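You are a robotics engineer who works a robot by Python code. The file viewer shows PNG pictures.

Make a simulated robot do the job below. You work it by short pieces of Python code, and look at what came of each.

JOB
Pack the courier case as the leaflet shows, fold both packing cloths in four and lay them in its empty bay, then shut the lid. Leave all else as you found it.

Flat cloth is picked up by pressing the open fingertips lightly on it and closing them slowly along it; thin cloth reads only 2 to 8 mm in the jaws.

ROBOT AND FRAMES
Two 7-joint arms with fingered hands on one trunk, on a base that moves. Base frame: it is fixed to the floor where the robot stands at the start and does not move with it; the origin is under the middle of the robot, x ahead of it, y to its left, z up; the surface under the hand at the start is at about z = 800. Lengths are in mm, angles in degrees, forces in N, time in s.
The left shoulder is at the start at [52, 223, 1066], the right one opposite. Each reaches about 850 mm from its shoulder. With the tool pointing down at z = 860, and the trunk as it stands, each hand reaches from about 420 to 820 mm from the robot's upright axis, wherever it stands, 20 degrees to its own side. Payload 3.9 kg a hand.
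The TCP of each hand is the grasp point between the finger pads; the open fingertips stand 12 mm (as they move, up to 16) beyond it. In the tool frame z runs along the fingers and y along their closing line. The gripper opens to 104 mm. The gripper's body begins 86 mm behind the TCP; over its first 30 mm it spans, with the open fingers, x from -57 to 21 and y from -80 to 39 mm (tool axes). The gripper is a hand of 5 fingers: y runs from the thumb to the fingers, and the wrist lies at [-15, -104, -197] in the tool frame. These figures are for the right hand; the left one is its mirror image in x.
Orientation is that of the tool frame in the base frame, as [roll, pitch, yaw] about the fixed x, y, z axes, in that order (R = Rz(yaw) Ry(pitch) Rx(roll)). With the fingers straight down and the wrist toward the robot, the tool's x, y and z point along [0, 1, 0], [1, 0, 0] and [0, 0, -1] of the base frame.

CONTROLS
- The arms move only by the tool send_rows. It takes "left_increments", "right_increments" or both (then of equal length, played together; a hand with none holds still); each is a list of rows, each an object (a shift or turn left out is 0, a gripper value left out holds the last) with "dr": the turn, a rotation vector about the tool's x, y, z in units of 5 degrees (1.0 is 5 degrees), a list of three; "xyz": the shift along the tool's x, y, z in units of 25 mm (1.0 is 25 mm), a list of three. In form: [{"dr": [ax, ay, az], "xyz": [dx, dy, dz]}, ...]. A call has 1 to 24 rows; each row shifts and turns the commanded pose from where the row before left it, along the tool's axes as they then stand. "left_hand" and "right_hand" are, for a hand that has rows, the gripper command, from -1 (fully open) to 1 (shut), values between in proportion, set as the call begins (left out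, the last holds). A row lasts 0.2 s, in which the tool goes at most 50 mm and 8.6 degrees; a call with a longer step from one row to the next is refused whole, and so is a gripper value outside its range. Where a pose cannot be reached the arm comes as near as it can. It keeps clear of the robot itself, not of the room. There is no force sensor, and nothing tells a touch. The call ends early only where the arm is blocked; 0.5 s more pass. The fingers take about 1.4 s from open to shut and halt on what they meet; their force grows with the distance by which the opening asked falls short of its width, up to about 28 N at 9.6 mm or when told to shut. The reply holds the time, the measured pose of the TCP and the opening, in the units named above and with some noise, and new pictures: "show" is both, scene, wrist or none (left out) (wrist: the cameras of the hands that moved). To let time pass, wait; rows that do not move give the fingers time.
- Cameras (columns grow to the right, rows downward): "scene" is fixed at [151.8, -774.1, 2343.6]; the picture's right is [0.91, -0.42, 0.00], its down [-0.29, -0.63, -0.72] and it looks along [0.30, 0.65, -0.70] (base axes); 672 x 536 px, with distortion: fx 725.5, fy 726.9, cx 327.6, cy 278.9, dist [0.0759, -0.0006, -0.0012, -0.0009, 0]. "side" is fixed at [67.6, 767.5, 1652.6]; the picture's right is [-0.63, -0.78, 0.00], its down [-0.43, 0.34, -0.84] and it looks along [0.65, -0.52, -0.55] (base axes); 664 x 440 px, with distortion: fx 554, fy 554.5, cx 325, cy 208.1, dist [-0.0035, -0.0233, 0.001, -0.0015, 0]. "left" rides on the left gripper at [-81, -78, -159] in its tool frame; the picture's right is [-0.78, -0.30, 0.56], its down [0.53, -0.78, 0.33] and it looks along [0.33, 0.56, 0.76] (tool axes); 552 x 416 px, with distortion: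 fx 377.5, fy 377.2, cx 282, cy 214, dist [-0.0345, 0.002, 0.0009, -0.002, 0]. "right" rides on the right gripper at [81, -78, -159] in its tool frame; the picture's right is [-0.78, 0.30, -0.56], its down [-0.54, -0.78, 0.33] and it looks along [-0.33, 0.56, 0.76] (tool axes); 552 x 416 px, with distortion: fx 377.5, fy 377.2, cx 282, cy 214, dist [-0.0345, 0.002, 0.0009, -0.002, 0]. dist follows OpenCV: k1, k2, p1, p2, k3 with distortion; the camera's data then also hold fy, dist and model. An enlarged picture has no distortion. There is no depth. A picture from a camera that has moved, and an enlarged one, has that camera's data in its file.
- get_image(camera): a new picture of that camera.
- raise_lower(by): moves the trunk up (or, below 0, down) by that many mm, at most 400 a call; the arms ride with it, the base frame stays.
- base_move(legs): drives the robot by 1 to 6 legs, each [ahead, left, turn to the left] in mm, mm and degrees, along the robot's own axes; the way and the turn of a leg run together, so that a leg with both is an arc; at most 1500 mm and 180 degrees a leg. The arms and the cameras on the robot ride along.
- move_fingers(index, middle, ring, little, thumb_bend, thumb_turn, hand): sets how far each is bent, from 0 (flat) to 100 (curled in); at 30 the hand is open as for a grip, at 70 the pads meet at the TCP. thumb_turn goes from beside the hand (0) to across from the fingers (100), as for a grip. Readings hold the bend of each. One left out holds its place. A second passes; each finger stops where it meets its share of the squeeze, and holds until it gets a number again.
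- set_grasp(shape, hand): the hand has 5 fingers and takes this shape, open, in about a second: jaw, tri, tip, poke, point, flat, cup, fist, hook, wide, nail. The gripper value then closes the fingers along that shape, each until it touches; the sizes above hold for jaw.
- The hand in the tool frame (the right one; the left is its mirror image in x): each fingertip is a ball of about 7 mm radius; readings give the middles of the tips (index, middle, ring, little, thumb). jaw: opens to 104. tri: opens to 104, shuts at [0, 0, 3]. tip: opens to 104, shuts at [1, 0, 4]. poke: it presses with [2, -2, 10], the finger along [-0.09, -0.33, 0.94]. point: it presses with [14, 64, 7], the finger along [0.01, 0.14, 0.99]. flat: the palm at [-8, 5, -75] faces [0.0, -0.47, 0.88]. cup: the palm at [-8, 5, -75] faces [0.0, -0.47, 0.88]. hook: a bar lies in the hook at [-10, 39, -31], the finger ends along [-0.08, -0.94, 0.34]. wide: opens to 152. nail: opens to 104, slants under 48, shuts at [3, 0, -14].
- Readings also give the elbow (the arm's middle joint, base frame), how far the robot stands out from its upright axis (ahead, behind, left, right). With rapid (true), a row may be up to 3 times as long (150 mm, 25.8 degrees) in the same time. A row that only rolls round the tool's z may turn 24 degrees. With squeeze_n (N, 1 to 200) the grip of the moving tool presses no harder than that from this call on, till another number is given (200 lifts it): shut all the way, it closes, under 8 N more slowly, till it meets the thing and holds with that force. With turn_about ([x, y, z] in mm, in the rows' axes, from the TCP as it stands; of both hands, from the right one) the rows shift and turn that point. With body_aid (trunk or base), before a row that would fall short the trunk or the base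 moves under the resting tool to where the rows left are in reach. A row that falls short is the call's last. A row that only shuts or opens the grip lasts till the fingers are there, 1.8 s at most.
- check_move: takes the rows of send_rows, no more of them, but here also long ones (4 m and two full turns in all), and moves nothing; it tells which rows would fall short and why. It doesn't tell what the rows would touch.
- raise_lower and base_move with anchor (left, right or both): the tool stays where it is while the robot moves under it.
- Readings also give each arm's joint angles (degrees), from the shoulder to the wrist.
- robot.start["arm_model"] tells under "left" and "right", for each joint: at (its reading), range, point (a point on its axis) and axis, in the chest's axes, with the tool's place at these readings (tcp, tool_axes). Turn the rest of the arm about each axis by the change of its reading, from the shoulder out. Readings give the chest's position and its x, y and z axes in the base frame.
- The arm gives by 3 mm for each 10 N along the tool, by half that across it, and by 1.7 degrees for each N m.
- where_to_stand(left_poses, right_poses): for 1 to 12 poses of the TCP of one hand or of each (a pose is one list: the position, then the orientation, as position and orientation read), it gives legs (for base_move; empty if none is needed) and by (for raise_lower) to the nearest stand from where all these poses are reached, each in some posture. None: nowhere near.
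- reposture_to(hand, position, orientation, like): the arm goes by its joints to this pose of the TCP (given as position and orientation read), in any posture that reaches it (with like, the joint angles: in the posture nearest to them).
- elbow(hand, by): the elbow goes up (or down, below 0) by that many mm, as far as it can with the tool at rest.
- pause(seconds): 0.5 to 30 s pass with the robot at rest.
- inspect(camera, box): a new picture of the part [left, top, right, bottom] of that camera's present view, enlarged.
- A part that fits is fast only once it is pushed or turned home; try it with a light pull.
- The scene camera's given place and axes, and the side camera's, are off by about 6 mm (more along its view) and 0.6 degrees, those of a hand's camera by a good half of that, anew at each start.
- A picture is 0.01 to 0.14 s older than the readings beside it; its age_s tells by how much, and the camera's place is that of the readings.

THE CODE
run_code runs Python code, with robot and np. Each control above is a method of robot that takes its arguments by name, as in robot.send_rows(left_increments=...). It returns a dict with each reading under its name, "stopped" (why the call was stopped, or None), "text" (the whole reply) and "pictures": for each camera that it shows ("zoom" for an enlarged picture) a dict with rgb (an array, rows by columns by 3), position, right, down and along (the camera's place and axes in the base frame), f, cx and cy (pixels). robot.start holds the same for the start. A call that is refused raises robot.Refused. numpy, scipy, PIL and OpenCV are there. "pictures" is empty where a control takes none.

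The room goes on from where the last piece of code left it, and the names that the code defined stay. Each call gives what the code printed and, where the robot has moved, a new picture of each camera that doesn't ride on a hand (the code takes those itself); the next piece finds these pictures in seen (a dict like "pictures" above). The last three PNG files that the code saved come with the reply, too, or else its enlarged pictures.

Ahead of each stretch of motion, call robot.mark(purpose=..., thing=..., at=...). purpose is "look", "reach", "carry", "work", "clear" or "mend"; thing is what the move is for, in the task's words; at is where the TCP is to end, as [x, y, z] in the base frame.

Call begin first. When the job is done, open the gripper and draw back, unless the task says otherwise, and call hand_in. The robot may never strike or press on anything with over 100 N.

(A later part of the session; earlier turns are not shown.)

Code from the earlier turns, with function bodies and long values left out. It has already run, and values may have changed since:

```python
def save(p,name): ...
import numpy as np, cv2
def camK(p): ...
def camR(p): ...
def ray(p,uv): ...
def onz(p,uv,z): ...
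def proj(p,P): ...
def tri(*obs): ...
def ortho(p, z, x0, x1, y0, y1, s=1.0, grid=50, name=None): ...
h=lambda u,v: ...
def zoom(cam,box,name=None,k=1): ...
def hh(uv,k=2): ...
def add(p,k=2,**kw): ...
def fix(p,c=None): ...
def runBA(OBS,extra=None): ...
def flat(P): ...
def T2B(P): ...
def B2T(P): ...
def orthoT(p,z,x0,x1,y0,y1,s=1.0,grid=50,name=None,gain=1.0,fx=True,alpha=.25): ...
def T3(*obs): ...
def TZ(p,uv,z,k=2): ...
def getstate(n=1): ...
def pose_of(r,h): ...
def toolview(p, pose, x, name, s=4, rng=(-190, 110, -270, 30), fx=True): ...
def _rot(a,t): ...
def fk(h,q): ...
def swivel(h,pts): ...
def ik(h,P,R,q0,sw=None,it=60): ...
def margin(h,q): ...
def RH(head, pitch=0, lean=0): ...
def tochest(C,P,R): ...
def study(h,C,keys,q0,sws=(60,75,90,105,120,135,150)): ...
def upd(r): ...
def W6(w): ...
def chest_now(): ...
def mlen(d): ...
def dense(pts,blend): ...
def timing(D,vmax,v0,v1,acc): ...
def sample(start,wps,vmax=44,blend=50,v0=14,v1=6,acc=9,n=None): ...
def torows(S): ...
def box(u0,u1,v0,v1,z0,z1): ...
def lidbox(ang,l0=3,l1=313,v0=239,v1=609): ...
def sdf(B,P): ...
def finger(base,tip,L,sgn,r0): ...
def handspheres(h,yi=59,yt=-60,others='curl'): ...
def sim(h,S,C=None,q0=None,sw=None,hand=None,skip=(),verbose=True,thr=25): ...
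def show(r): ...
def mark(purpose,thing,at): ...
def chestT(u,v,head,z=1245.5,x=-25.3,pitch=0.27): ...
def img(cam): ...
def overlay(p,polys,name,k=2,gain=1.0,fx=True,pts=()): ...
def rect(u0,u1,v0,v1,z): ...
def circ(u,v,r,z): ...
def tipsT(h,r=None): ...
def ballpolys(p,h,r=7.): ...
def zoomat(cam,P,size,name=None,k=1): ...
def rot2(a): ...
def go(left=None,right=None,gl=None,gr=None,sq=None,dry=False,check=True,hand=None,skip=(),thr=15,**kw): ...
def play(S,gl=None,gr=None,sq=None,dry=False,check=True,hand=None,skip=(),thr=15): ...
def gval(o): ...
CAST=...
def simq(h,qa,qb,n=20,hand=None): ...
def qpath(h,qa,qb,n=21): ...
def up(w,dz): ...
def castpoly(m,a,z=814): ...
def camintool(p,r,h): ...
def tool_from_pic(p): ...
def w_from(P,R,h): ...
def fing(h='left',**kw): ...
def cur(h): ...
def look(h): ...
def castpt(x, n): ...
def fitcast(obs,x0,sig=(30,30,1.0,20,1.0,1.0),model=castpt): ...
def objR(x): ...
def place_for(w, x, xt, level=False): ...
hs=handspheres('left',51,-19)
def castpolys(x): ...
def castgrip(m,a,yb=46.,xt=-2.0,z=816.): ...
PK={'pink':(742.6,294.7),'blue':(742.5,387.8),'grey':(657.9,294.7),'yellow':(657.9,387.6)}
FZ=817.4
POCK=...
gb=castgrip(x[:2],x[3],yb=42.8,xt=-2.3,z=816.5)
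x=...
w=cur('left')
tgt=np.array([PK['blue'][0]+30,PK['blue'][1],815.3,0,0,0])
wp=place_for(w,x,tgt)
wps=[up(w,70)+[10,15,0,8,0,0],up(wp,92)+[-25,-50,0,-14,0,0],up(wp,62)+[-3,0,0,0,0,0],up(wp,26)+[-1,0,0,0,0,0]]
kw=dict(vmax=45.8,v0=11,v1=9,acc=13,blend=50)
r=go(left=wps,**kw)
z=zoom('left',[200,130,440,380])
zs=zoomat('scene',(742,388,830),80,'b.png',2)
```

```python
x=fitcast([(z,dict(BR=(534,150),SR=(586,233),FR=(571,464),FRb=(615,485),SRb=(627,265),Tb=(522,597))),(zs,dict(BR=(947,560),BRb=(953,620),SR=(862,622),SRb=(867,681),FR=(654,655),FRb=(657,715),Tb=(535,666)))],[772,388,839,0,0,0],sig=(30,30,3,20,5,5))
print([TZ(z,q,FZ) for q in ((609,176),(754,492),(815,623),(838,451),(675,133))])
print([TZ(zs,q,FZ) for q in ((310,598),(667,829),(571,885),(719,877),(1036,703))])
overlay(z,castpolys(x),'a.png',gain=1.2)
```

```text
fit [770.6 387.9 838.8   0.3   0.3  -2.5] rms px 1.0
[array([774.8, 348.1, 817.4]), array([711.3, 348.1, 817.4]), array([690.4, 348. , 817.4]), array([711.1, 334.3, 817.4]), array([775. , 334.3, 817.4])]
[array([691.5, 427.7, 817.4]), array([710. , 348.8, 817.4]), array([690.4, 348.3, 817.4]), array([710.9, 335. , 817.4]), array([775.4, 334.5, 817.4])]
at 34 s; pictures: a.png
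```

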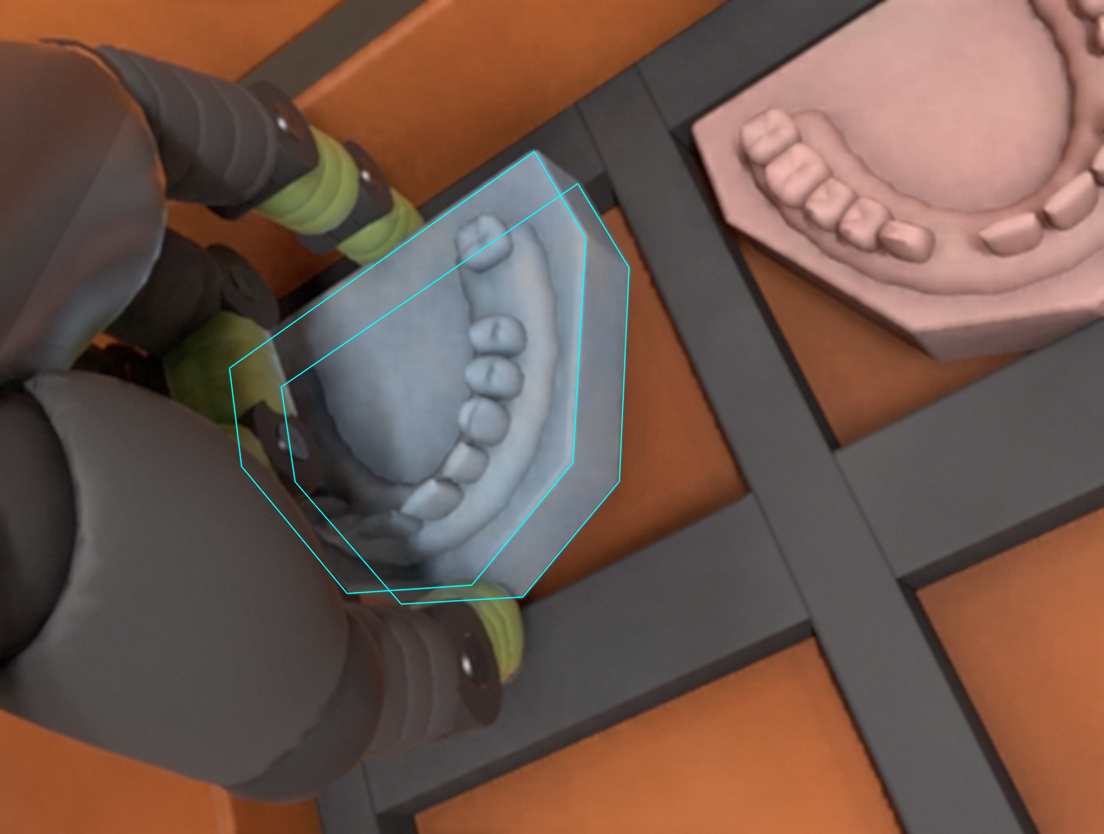

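```python
w=cur('left'); wp=w+np.array([2.2,0,0,0.1,0,0]); wp[2]=830.2; wp[4]=0; wp[5]=0.5
r=go(left=[up(wp,4),wp],vmax=6,v0=5,v1=4,blend=4)
p=look('left'); print(cur('left'))
mark('clear','blue cast',up(cur('left'),70))
r=fing(index=35,thumb_bend=51)
p=look('left'); print(cur('left'))
z=zoom('left',[200,130,440,380]); overlay(z,POCK+castpolys([773,388,819.5,0,0,0])[:1],'a.png',gain=1.3)
zs=zoomat('scene',(742,388,830),80); overlay(zs,castpolys([773,388,819.5,0,0,0])[:1],'b.png',gain=1.3)
```

```text
t=35.1 rows=2 stopped=None
 left: [727.3 386.7 829.6   2.4  -0.3   0.3] err [ 1.  -1.4 -0.6 -0.1 -0.3 -0.2] open 56.9 q [ 54  67 -82  93  43 -37  51] sw 99 elbow [ 374.4  509.2 1162. ]
[727.1 386.9 831.    2.5  -0.2   0.2]
t 36.0 stopped None index [-5.3 52.2  3.5] middle [  8.7  -3.2 -46.9] thumb [  4.6 -34.    2.8] bend [35.0, 93.0, 95.0, 96.0, 47.0, 100.0] open 71.8 pose [727.2 386.4 830.1   2.4  -0.2   0.3]
[727.1 386.7 831.5   2.5  -0.2   0.2]
at 36 s; pictures: scene, side, a.png, b.png
```

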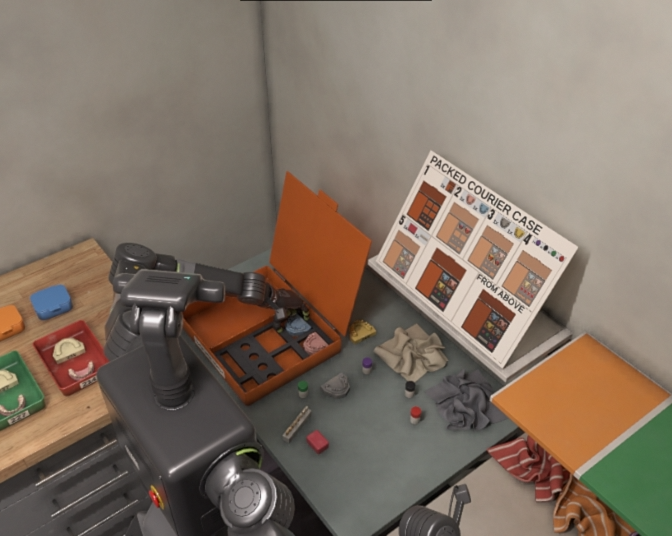

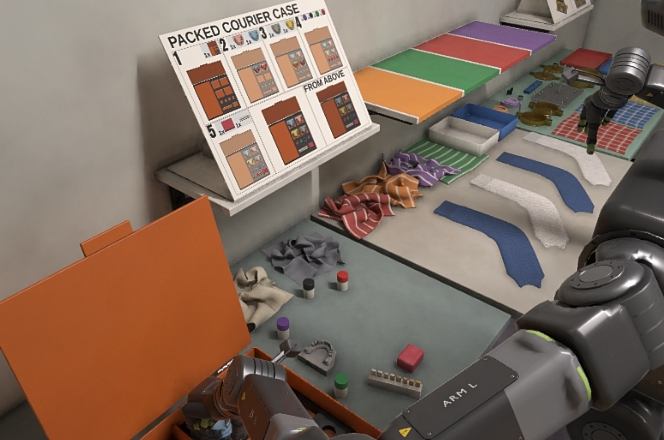

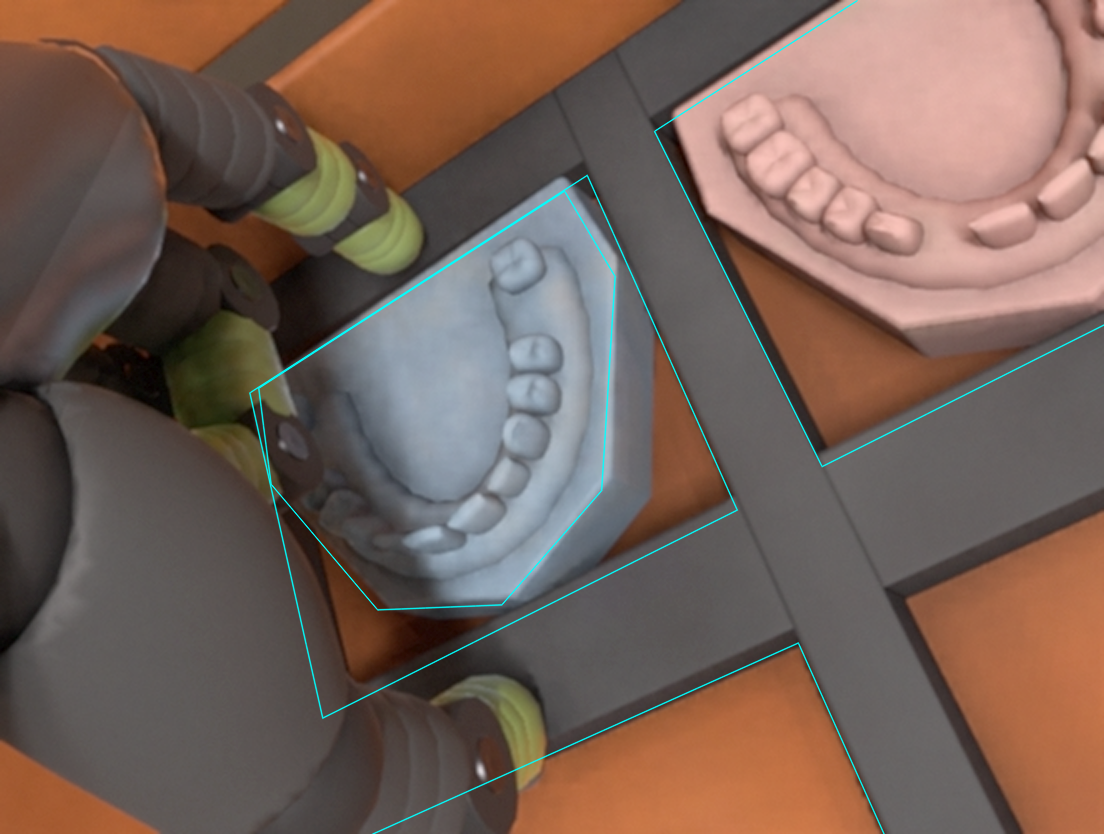

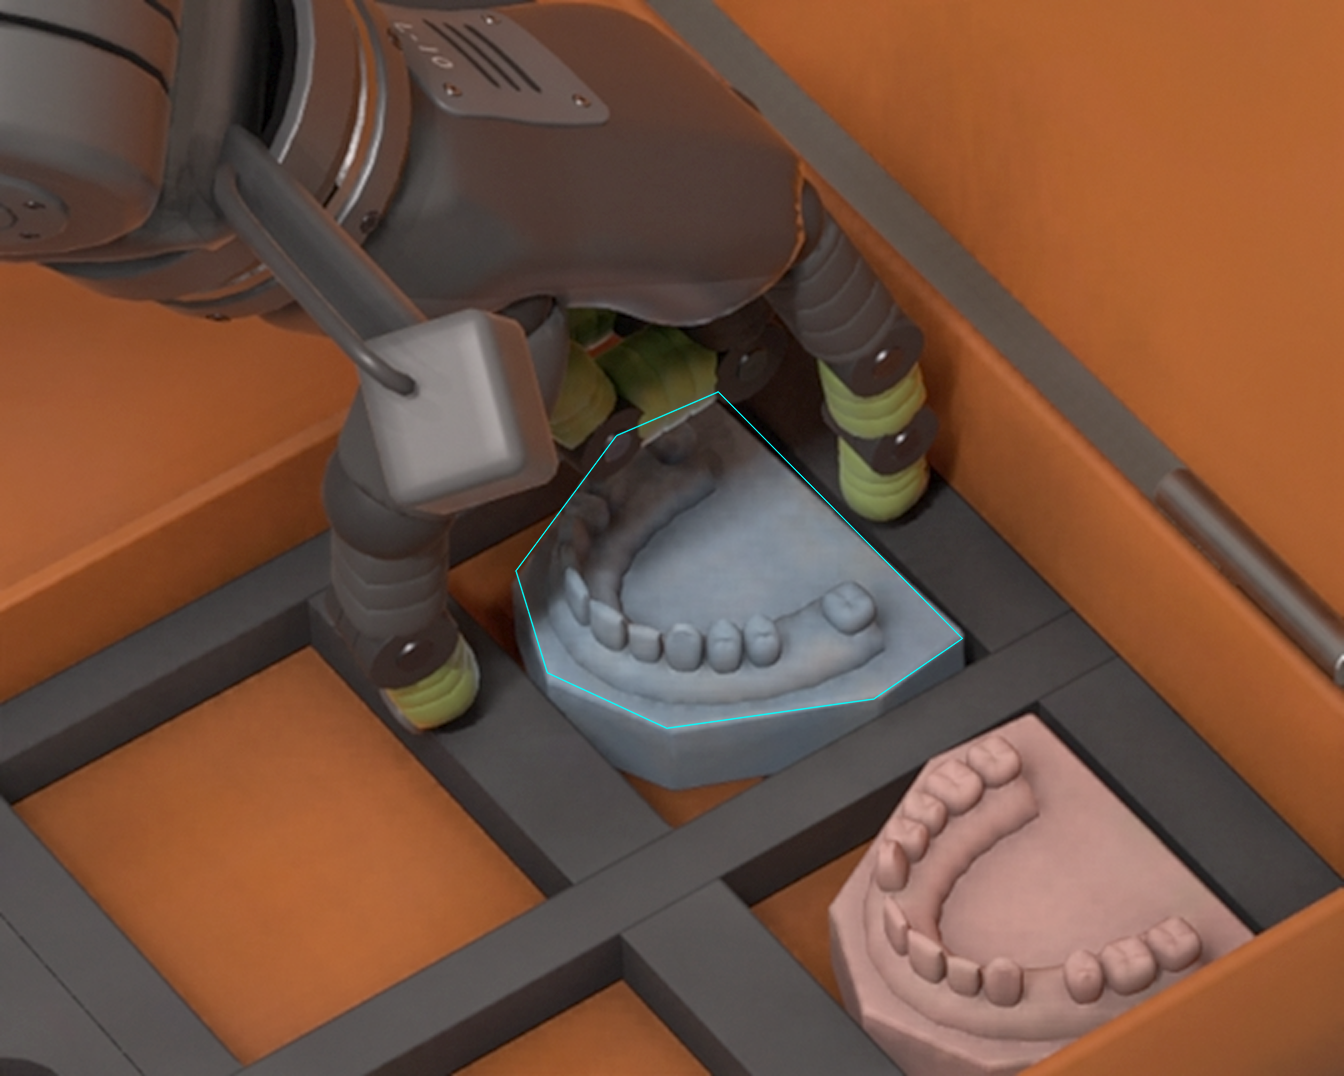

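```python
CAST['grey']=(np.array([709.3,174.65]),91.85)
gg=castgrip(*CAST['grey'],yb=42.8,xt=-2.3,z=816.5); w=cur('left'); print(gg)
wps=[up(w,75)+[-8,0,0,0,0,0],up(gg,85)+[0,10,0,-10,0,0],up(gg,32)]
kw=dict(vmax=44,v0=18,v1=10,acc=12,blend=50)
go(left=wps,dry=True,hand={'left':handspheres('left',52,-34)},skip=('table','foam'),**kw)
```

```text
[708.4 131.8 816.5  91.8   0.    0. ]
left n=14 margin(12, 'j6', 11) fails[] q_end [  77   13 -108   76   68 -101  159] {'cback/index': (4.7, 0)}
every row is in reach
left fingertips at the last pose, as now bent (base frame): [[659.0, 329.0, 843.0], [658.0, 271.0, 894.0], [643.0, 264.0, 902.0], [632.0, 260.0, 909.0], [669.0, 242.0, 845.0]]
at 36 s; pictures: scene, side
```

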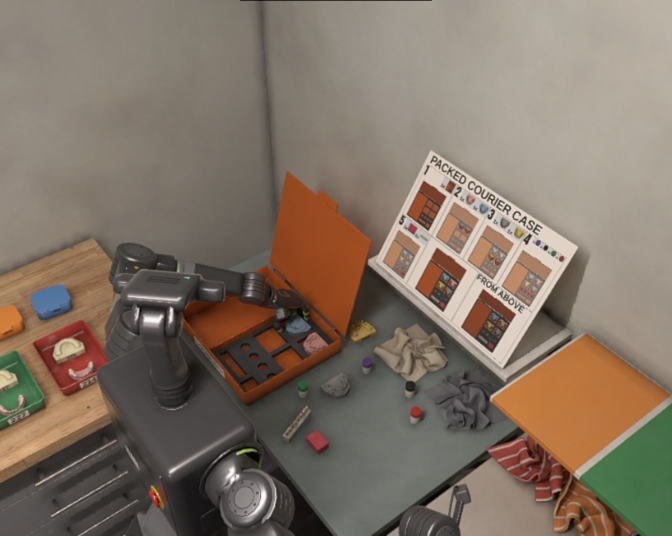

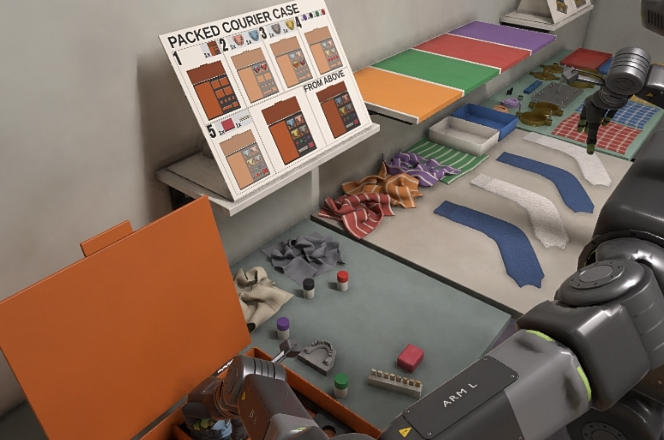

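```python
mark('reach','grey cast',gg)
wps=[up(w,75)+[-18,0,0,0,0,0],up(gg,85)+[-12,10,0,-10,0,0],up(gg,30)]
r=go(left=wps,**kw)
p=look('left'); print(cur('left'),r['left_fingertips'][0],r['left_fingertips'][4])
z=zoom('left',[220,140,440,360]); overlay(z,[castpoly(*CAST['grey'],815.3)]+ballpolys(z,'left',6.5),'a.png',gain=1.3)
overlay(p,[],'b.png',gain=1.3)
```

```text
t=39.4 rows=14 stopped=None
 left: [709.5 132.1 844.4  91.9   0.5   0.3] err [ 1.1  0.3 -2.1  0.1  0.5  0.3] open 70.1 q [  66   15  -90   75   53 -112  153] sw 81 elbow [ 549.8  280.5 1112.7]
[708.9 131.7 844.5  92.    0.6   0.3] [-5.3, 52.2, 3.5] [4.8, -31.5, 2.7]
at 39 s; pictures: scene, side, a.png, b.png
```

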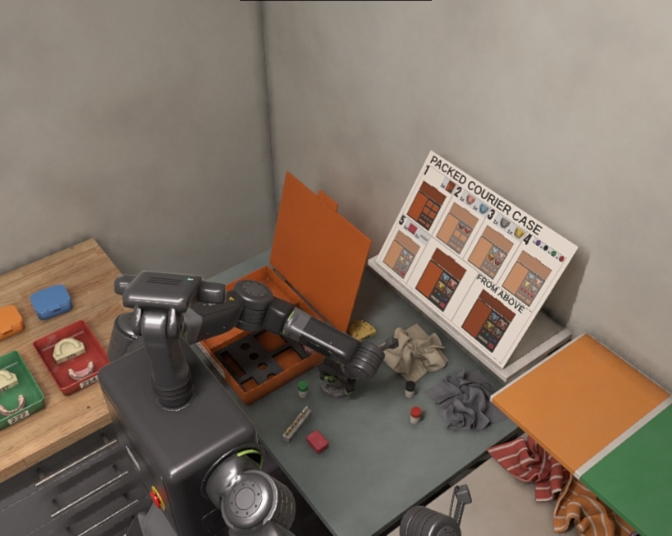

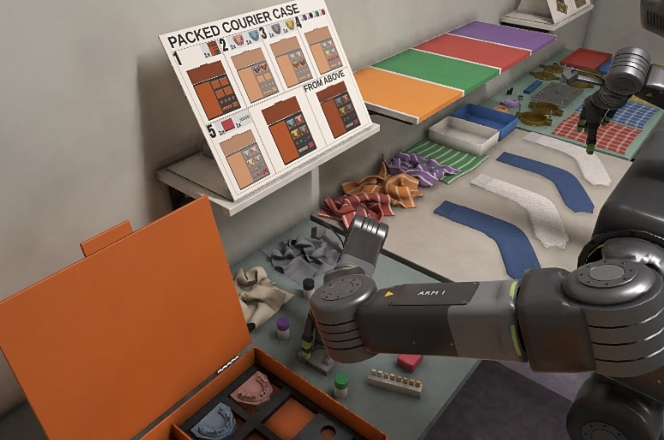

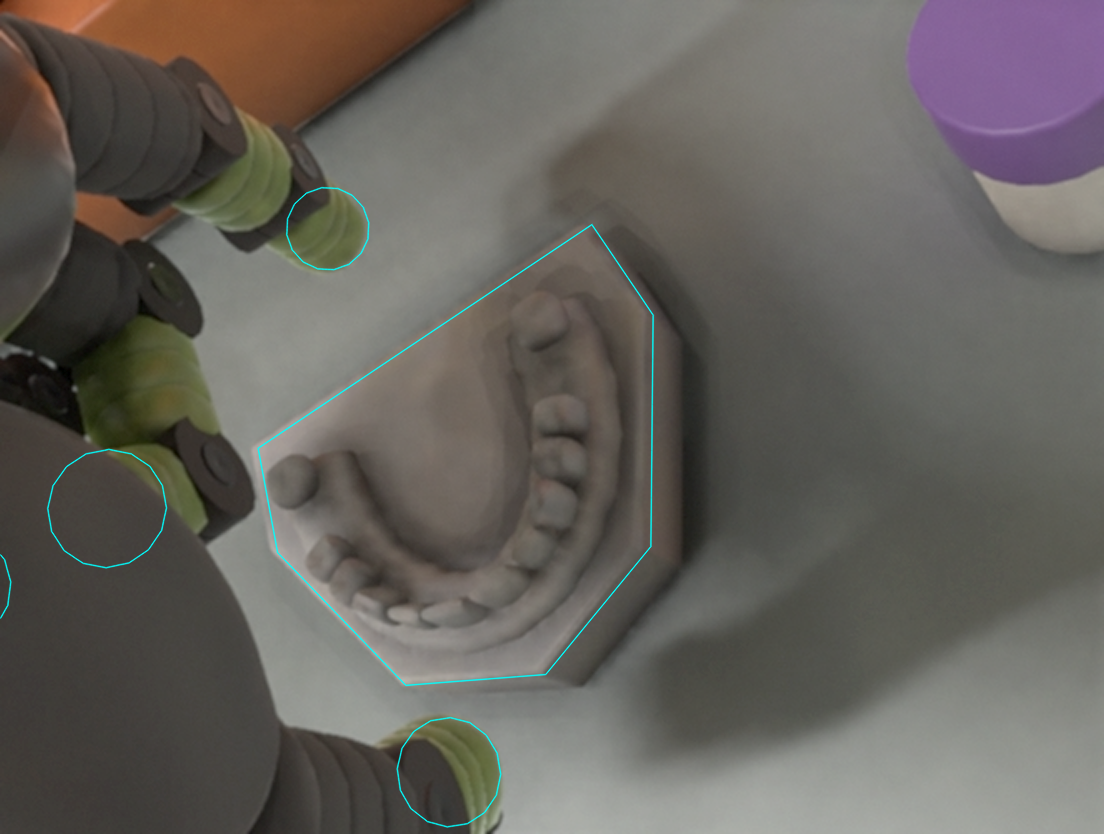

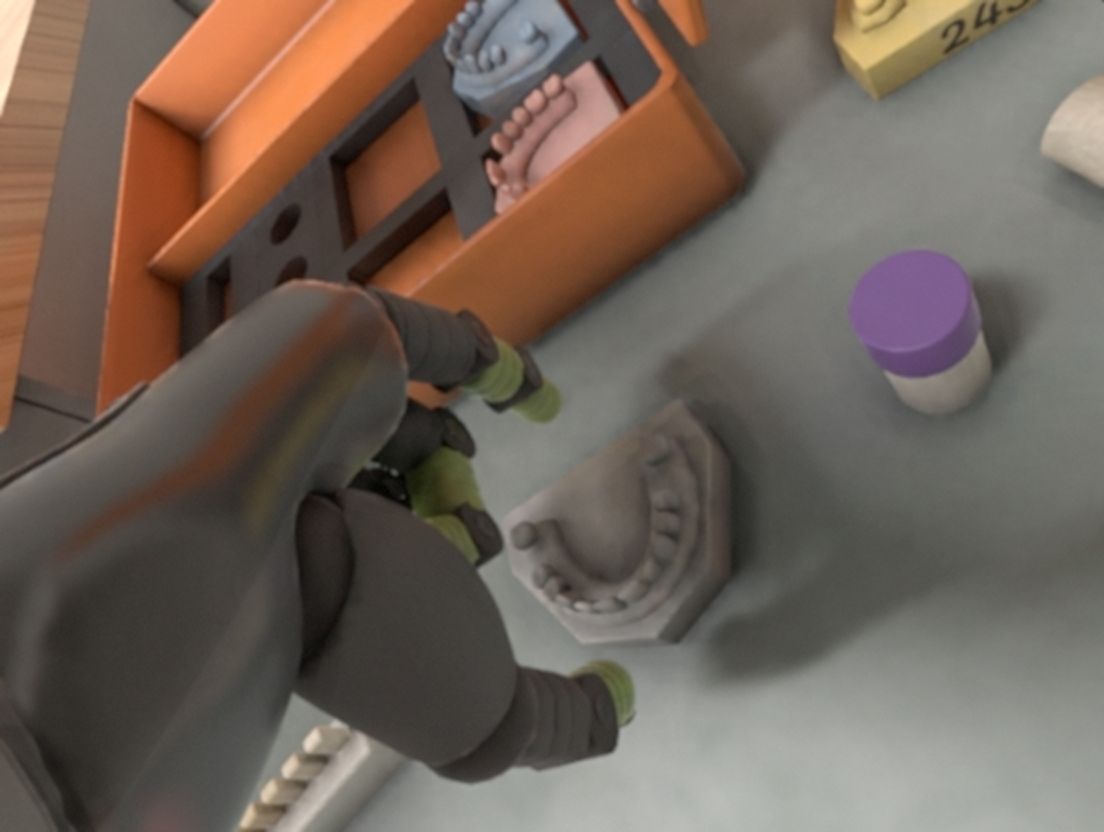

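```python
gg=castgrip(np.array([708.8,174.8]),91.85,yb=42.8,xt=-1.8,z=816.5)
r=go(left=[up(gg,15),gg],vmax=14,v0=10,v1=5)
r=fing(index=46,thumb_bend=62,thumb_turn=97)
p=look('left'); print(cur('left'))
z=zoom('left',[200,150,420,380],'a.png',2)
```

```text
t=40.7 rows=3 stopped=None
 left: [707.6 131.6 816.5  91.8  -0.4   0. ] err [-0.8 -0.4  0.  -0.  -0.4  0. ] open 70.1 q [  64   14  -91   73   51 -108  153] sw 81 elbow [ 543.1  276.9 1096.4]
t 42.0 stopped None index [-7.3 50.8  2.7] middle [  8.7  -3.2 -46.9] thumb [ -6.3 -19.9   4. ] bend [36.0, 93.0, 95.0, 96.0, 63.0, 98.0] open 56.0 pose [707.1 131.6 816.7  91.8  -0.3   0. ]
[707.8 131.9 816.7  91.8  -0.3  -0.1]
at 42 s; pictures: scene, side, a.png
```

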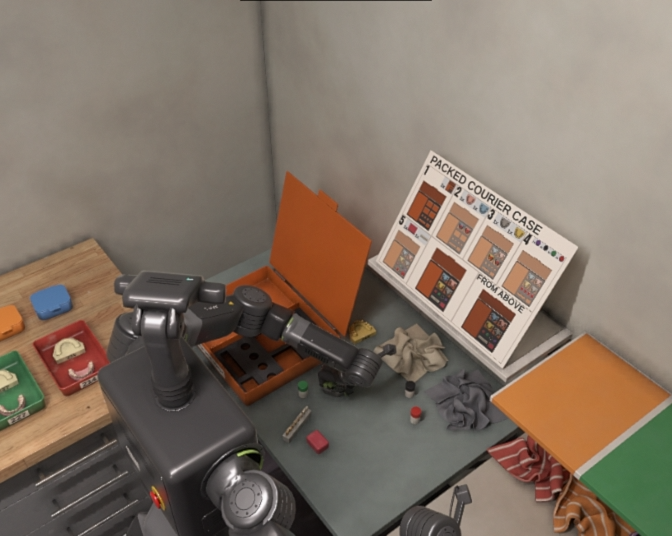

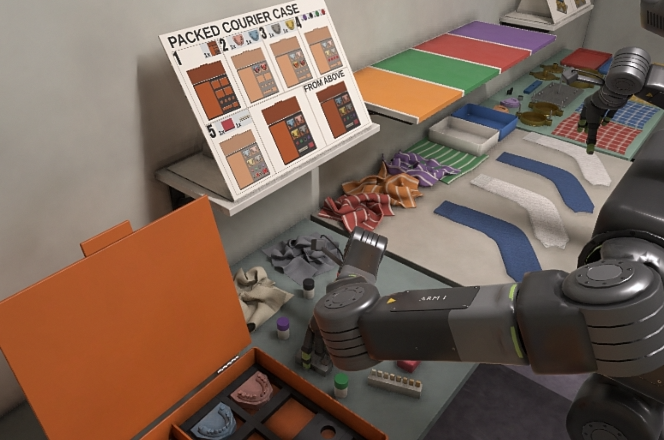

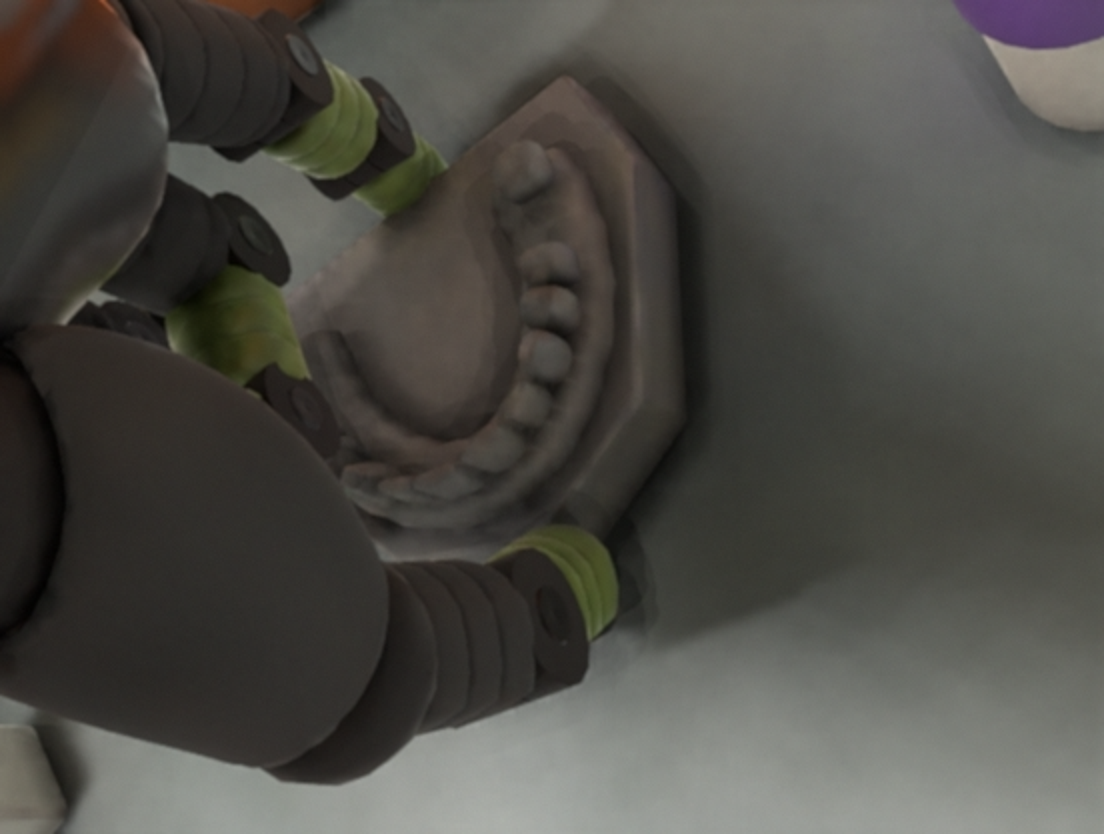

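```python
x=fitcast([(z,dict(BR=(566,75),SR=(633,153),FR=(638,402),FRb=(683,420),SRb=(675,184)))],[708,178,815.3,94,0,0],sig=(30,30,.7,20,.7,.7))
print('back edge dir',np.degrees(np.arctan2(*(TZ(z,(300,283),815.3)-TZ(z,(566,75),815.3))[1::-1]))-90)
w=cur('left'); tgt=np.array([PK['grey'][0]+30.2,PK['grey'][1],815.3,0,0,0]); wp=place_for(w,x,tgt); wp[4:]=0; print(wp)
wps=[up(w,68)+[-3,0,0,-6,0,0],up(wp,78)+[8,-18,0,10,0,0],up(wp,25)]
kw=dict(vmax=44,v0=10,v1=8,acc=11,blend=35)
S=sample(w,wps,**kw); print(S)
go(left=wps,dry=True,hand={'left':hs},skip=('table','foam'),**kw)
```

```text
fit [710.  179.3 816.3  94.3   0.7  -1.3] rms px 1.67
back edge dir -265.19144123992663
[641.  300.4 815.8  -2.4   0.    0. ]
[[707.8 131.9 816.7  91.8  -0.3  -0.1]
 [707.1 131.9 831.8  90.5  -0.3  -0.1]
 [706.  132.  857.3  88.2  -0.3  -0.1]
 [702.1 139.4 883.5  82.   -0.3  -0.1]
 [696.4 154.4 886.1  74.1  -0.3  -0.1]
 [690.8 169.8 887.   66.1  -0.2  -0.1]
 [685.1 185.1 887.9  58.2  -0.2  -0.1]
 [679.4 200.4 888.8  50.2  -0.2  -0. ]
 [673.7 215.7 889.8  42.2  -0.1  -0. ]
 [668.1 231.1 890.7  34.3  -0.1  -0. ]
 [662.4 246.4 891.6  26.3  -0.1  -0. ]
 [656.7 261.7 892.5  18.3  -0.   -0. ]
 [651.1 276.7 890.9  10.5  -0.   -0. ]
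 [646.3 288.5 874.    4.2  -0.   -0. ]
 [642.9 296.3 853.1  -0.1   0.    0. ]
 [641.  300.4 840.8  -2.4   0.    0. ]]
left n=15 margin(1, 'j6', 3) fails[] q_end [ 13  64 -39 116  29 -53  49] {}
every row is in reach
left fingertips at the last pose, as now bent (base frame): [[616.0, 429.0, 837.0], [560.0, 436.0, 887.0], [553.0, 451.0, 895.0], [550.0, 463.0, 902.0], [546.0, 418.0, 836.0]]
at 42 s; pictures: scene, side
```

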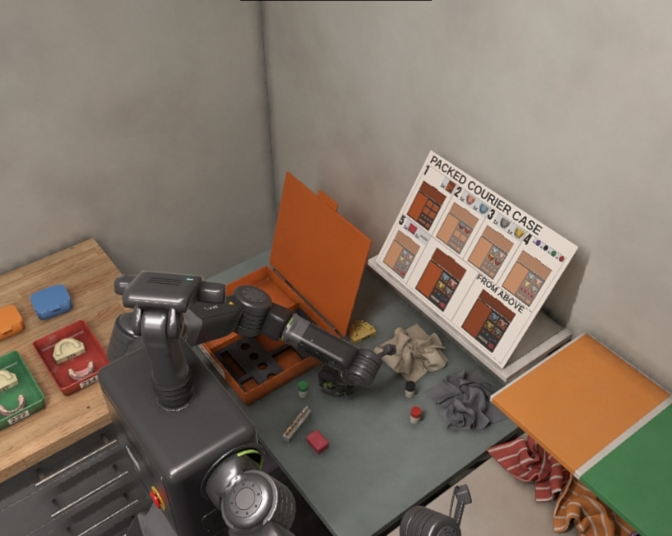

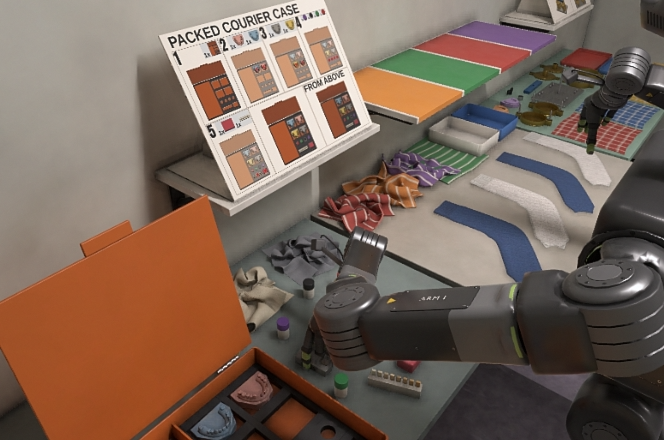

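```python
mark('carry','grey cast',up(wp,14))
wps=[up(w,70)+[-3,0,0,-8,0,0],up(wp,78)+[4,-5,0,6,0,0],up(wp,25)]
r=go(left=wps,**kw)
p=look('left'); print(cur('left'),r['left_fingertips'][0],r['left_fingertips'][4])
z=zoom('left',[200,130,440,380]); overlay(z,POCK,'a.png',gain=1.3)
zs=zoomat('scene',(658,295,830),80); overlay(zs,[],'b.png',gain=1.3)
```

```text
t=46.0 rows=15 stopped=None
 left: [640.8 301.4 840.5  -2.4   0.1  -0.2] err [-0.2  0.9 -0.3  0.   0.1 -0.2] open 54.6 q [  77   70 -116  117   21  -43   82] sw 111 elbow [ 376.9  516.9 1202.9]
[640.3 300.8 841.5  -2.2   0.2  -0.2] [-7.3, 50.8, 2.7] [-7.3, -18.4, 4.2]
at 46 s; pictures: scene, side, a.png, b.png
```

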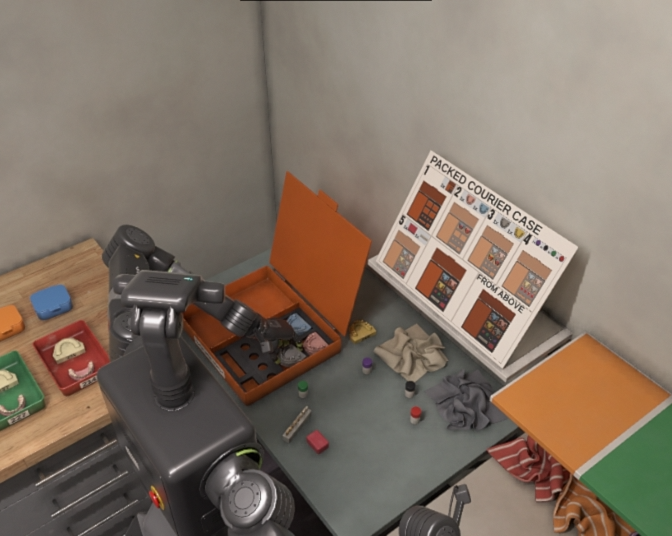

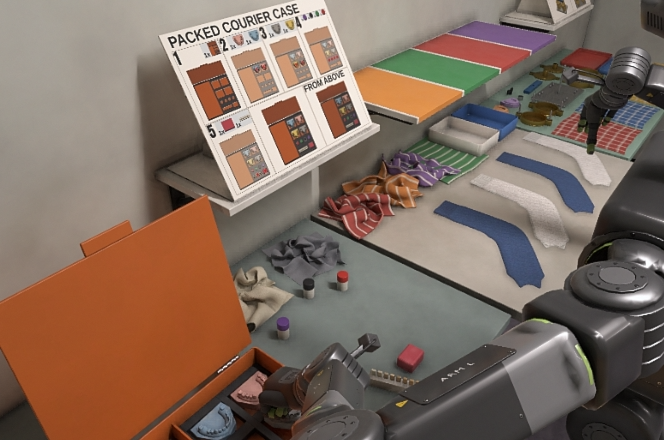

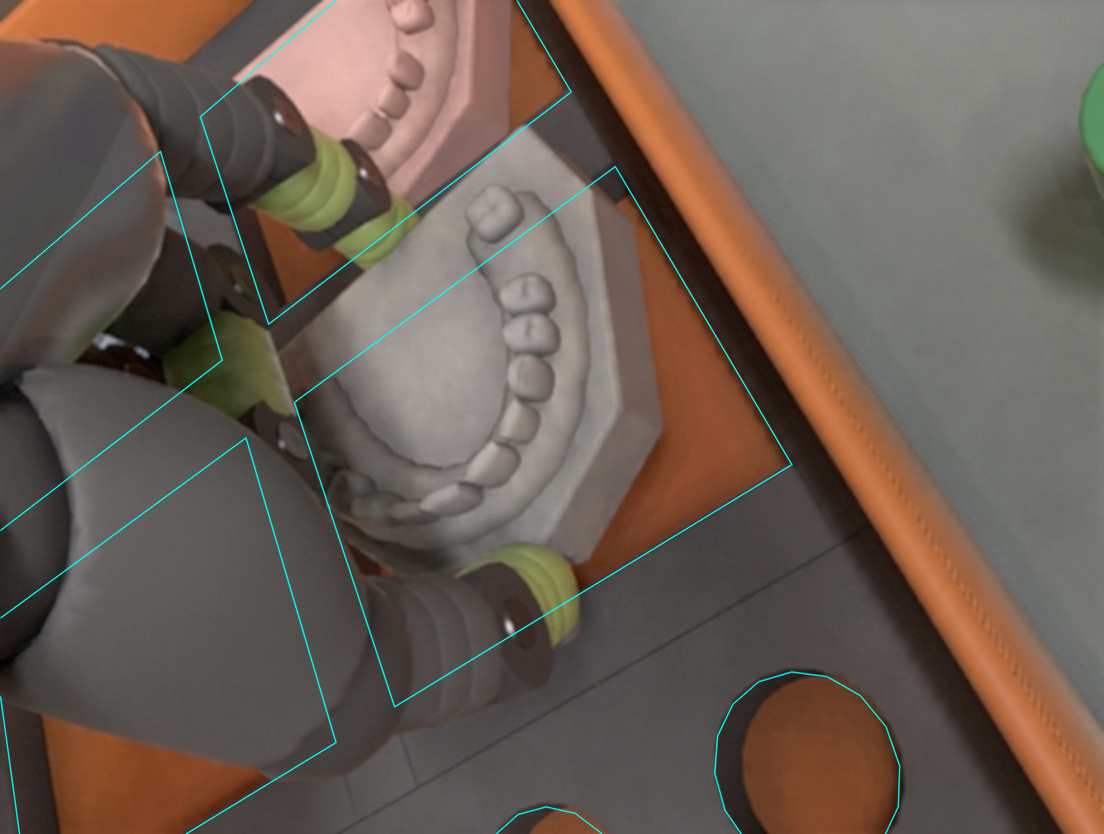

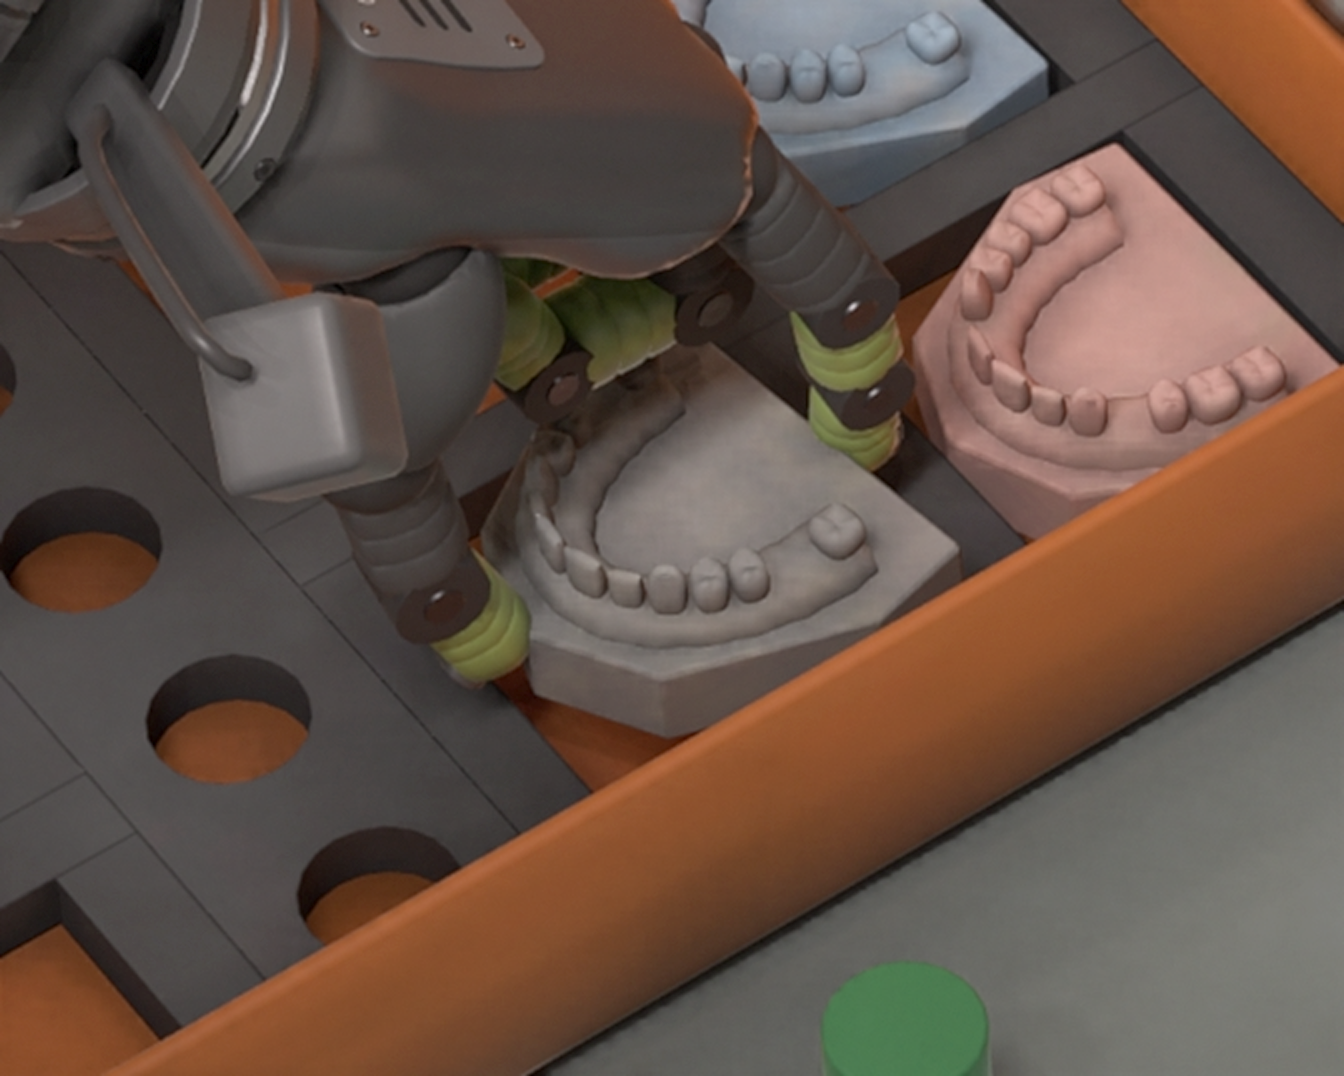

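```python
x=fitcast([(z,dict(BR=(523,124),SR=(591,190),FR=(620,411),FRb=(661,428),SRb=(633,221),Tb=(585,563))),(zs,dict(BR=(959,548),SR=(883,622),FR=(663,678),FRb=(665,738),Tb=(536,693),T=(531,636)))],[688,295,840,0,0,0],sig=(30,30,3,20,5,5))
overlay(z,castpolys(x),'a.png',gain=1.2); overlay(zs,castpolys(x),'b.png',gain=1.3)
```

```text
fit [686.5 295.8 840.3   5.9   1.5  -2.8] rms px 1.34
at 46 s; pictures: a.png, b.png
```

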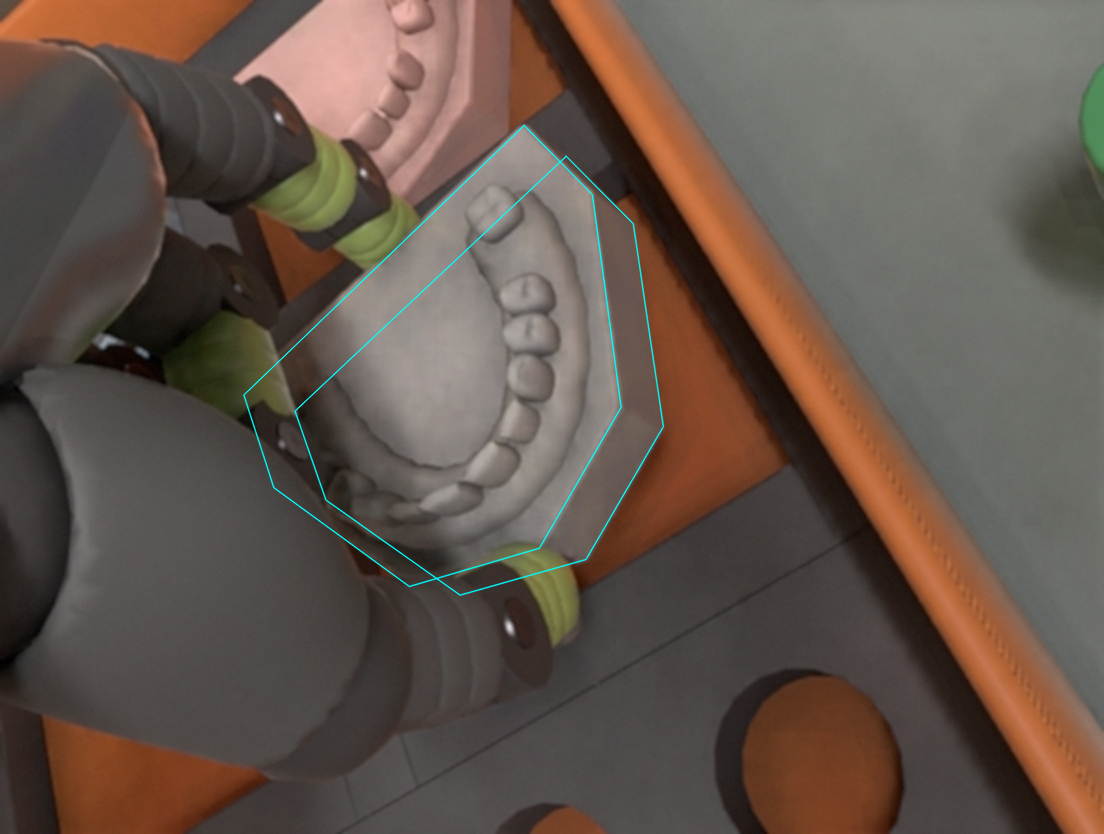

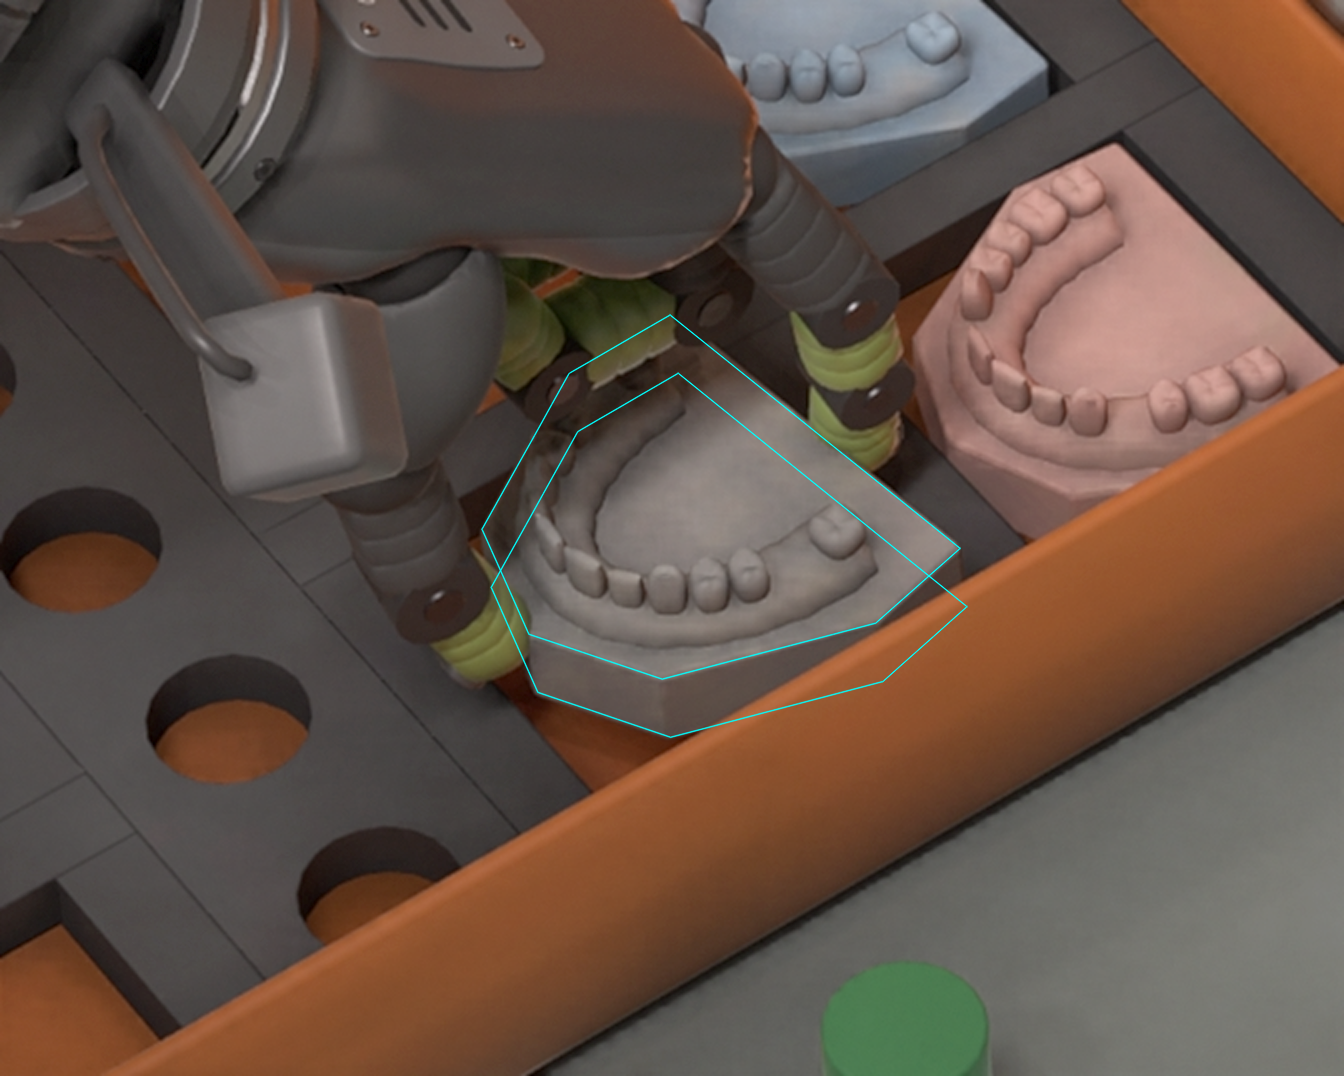

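```python
w=cur('left'); tgt=np.array([688.1,294.9,831.2,0.2,0,0]); wp=place_for(w,x,tgt); wp[4]=0; wp[5]=1.0; print(wp)
r=go(left=[up(wp,5),wp],vmax=16,v0=12,v1=4,acc=20,blend=4)
p=look('left'); print(cur('left'))
z=zoom('left',[200,130,440,380]); overlay(z,POCK,'a.png',gain=1.3)
zs=zoomat('scene',(658,295,830),80); overlay(zs,castpolys(tgt),'b.png',gain=1.3)
```

```text
[642.6 304.5 832.4  -8.    0.    1. ]
t=46.9 rows=3 stopped=None
 left: [643.4 304.1 831.5  -8.4  -0.1   0.9] err [ 0.8 -0.4 -0.9 -0.4 -0.1 -0.1] open 54.6 q [  77   70 -118  114   22  -37   76] sw 113 elbow [ 378.1  517.7 1205.4]
[643.2 305.  831.9  -8.3  -0.    0.8]
at 47 s; pictures: scene, side, a.png, b.png
```

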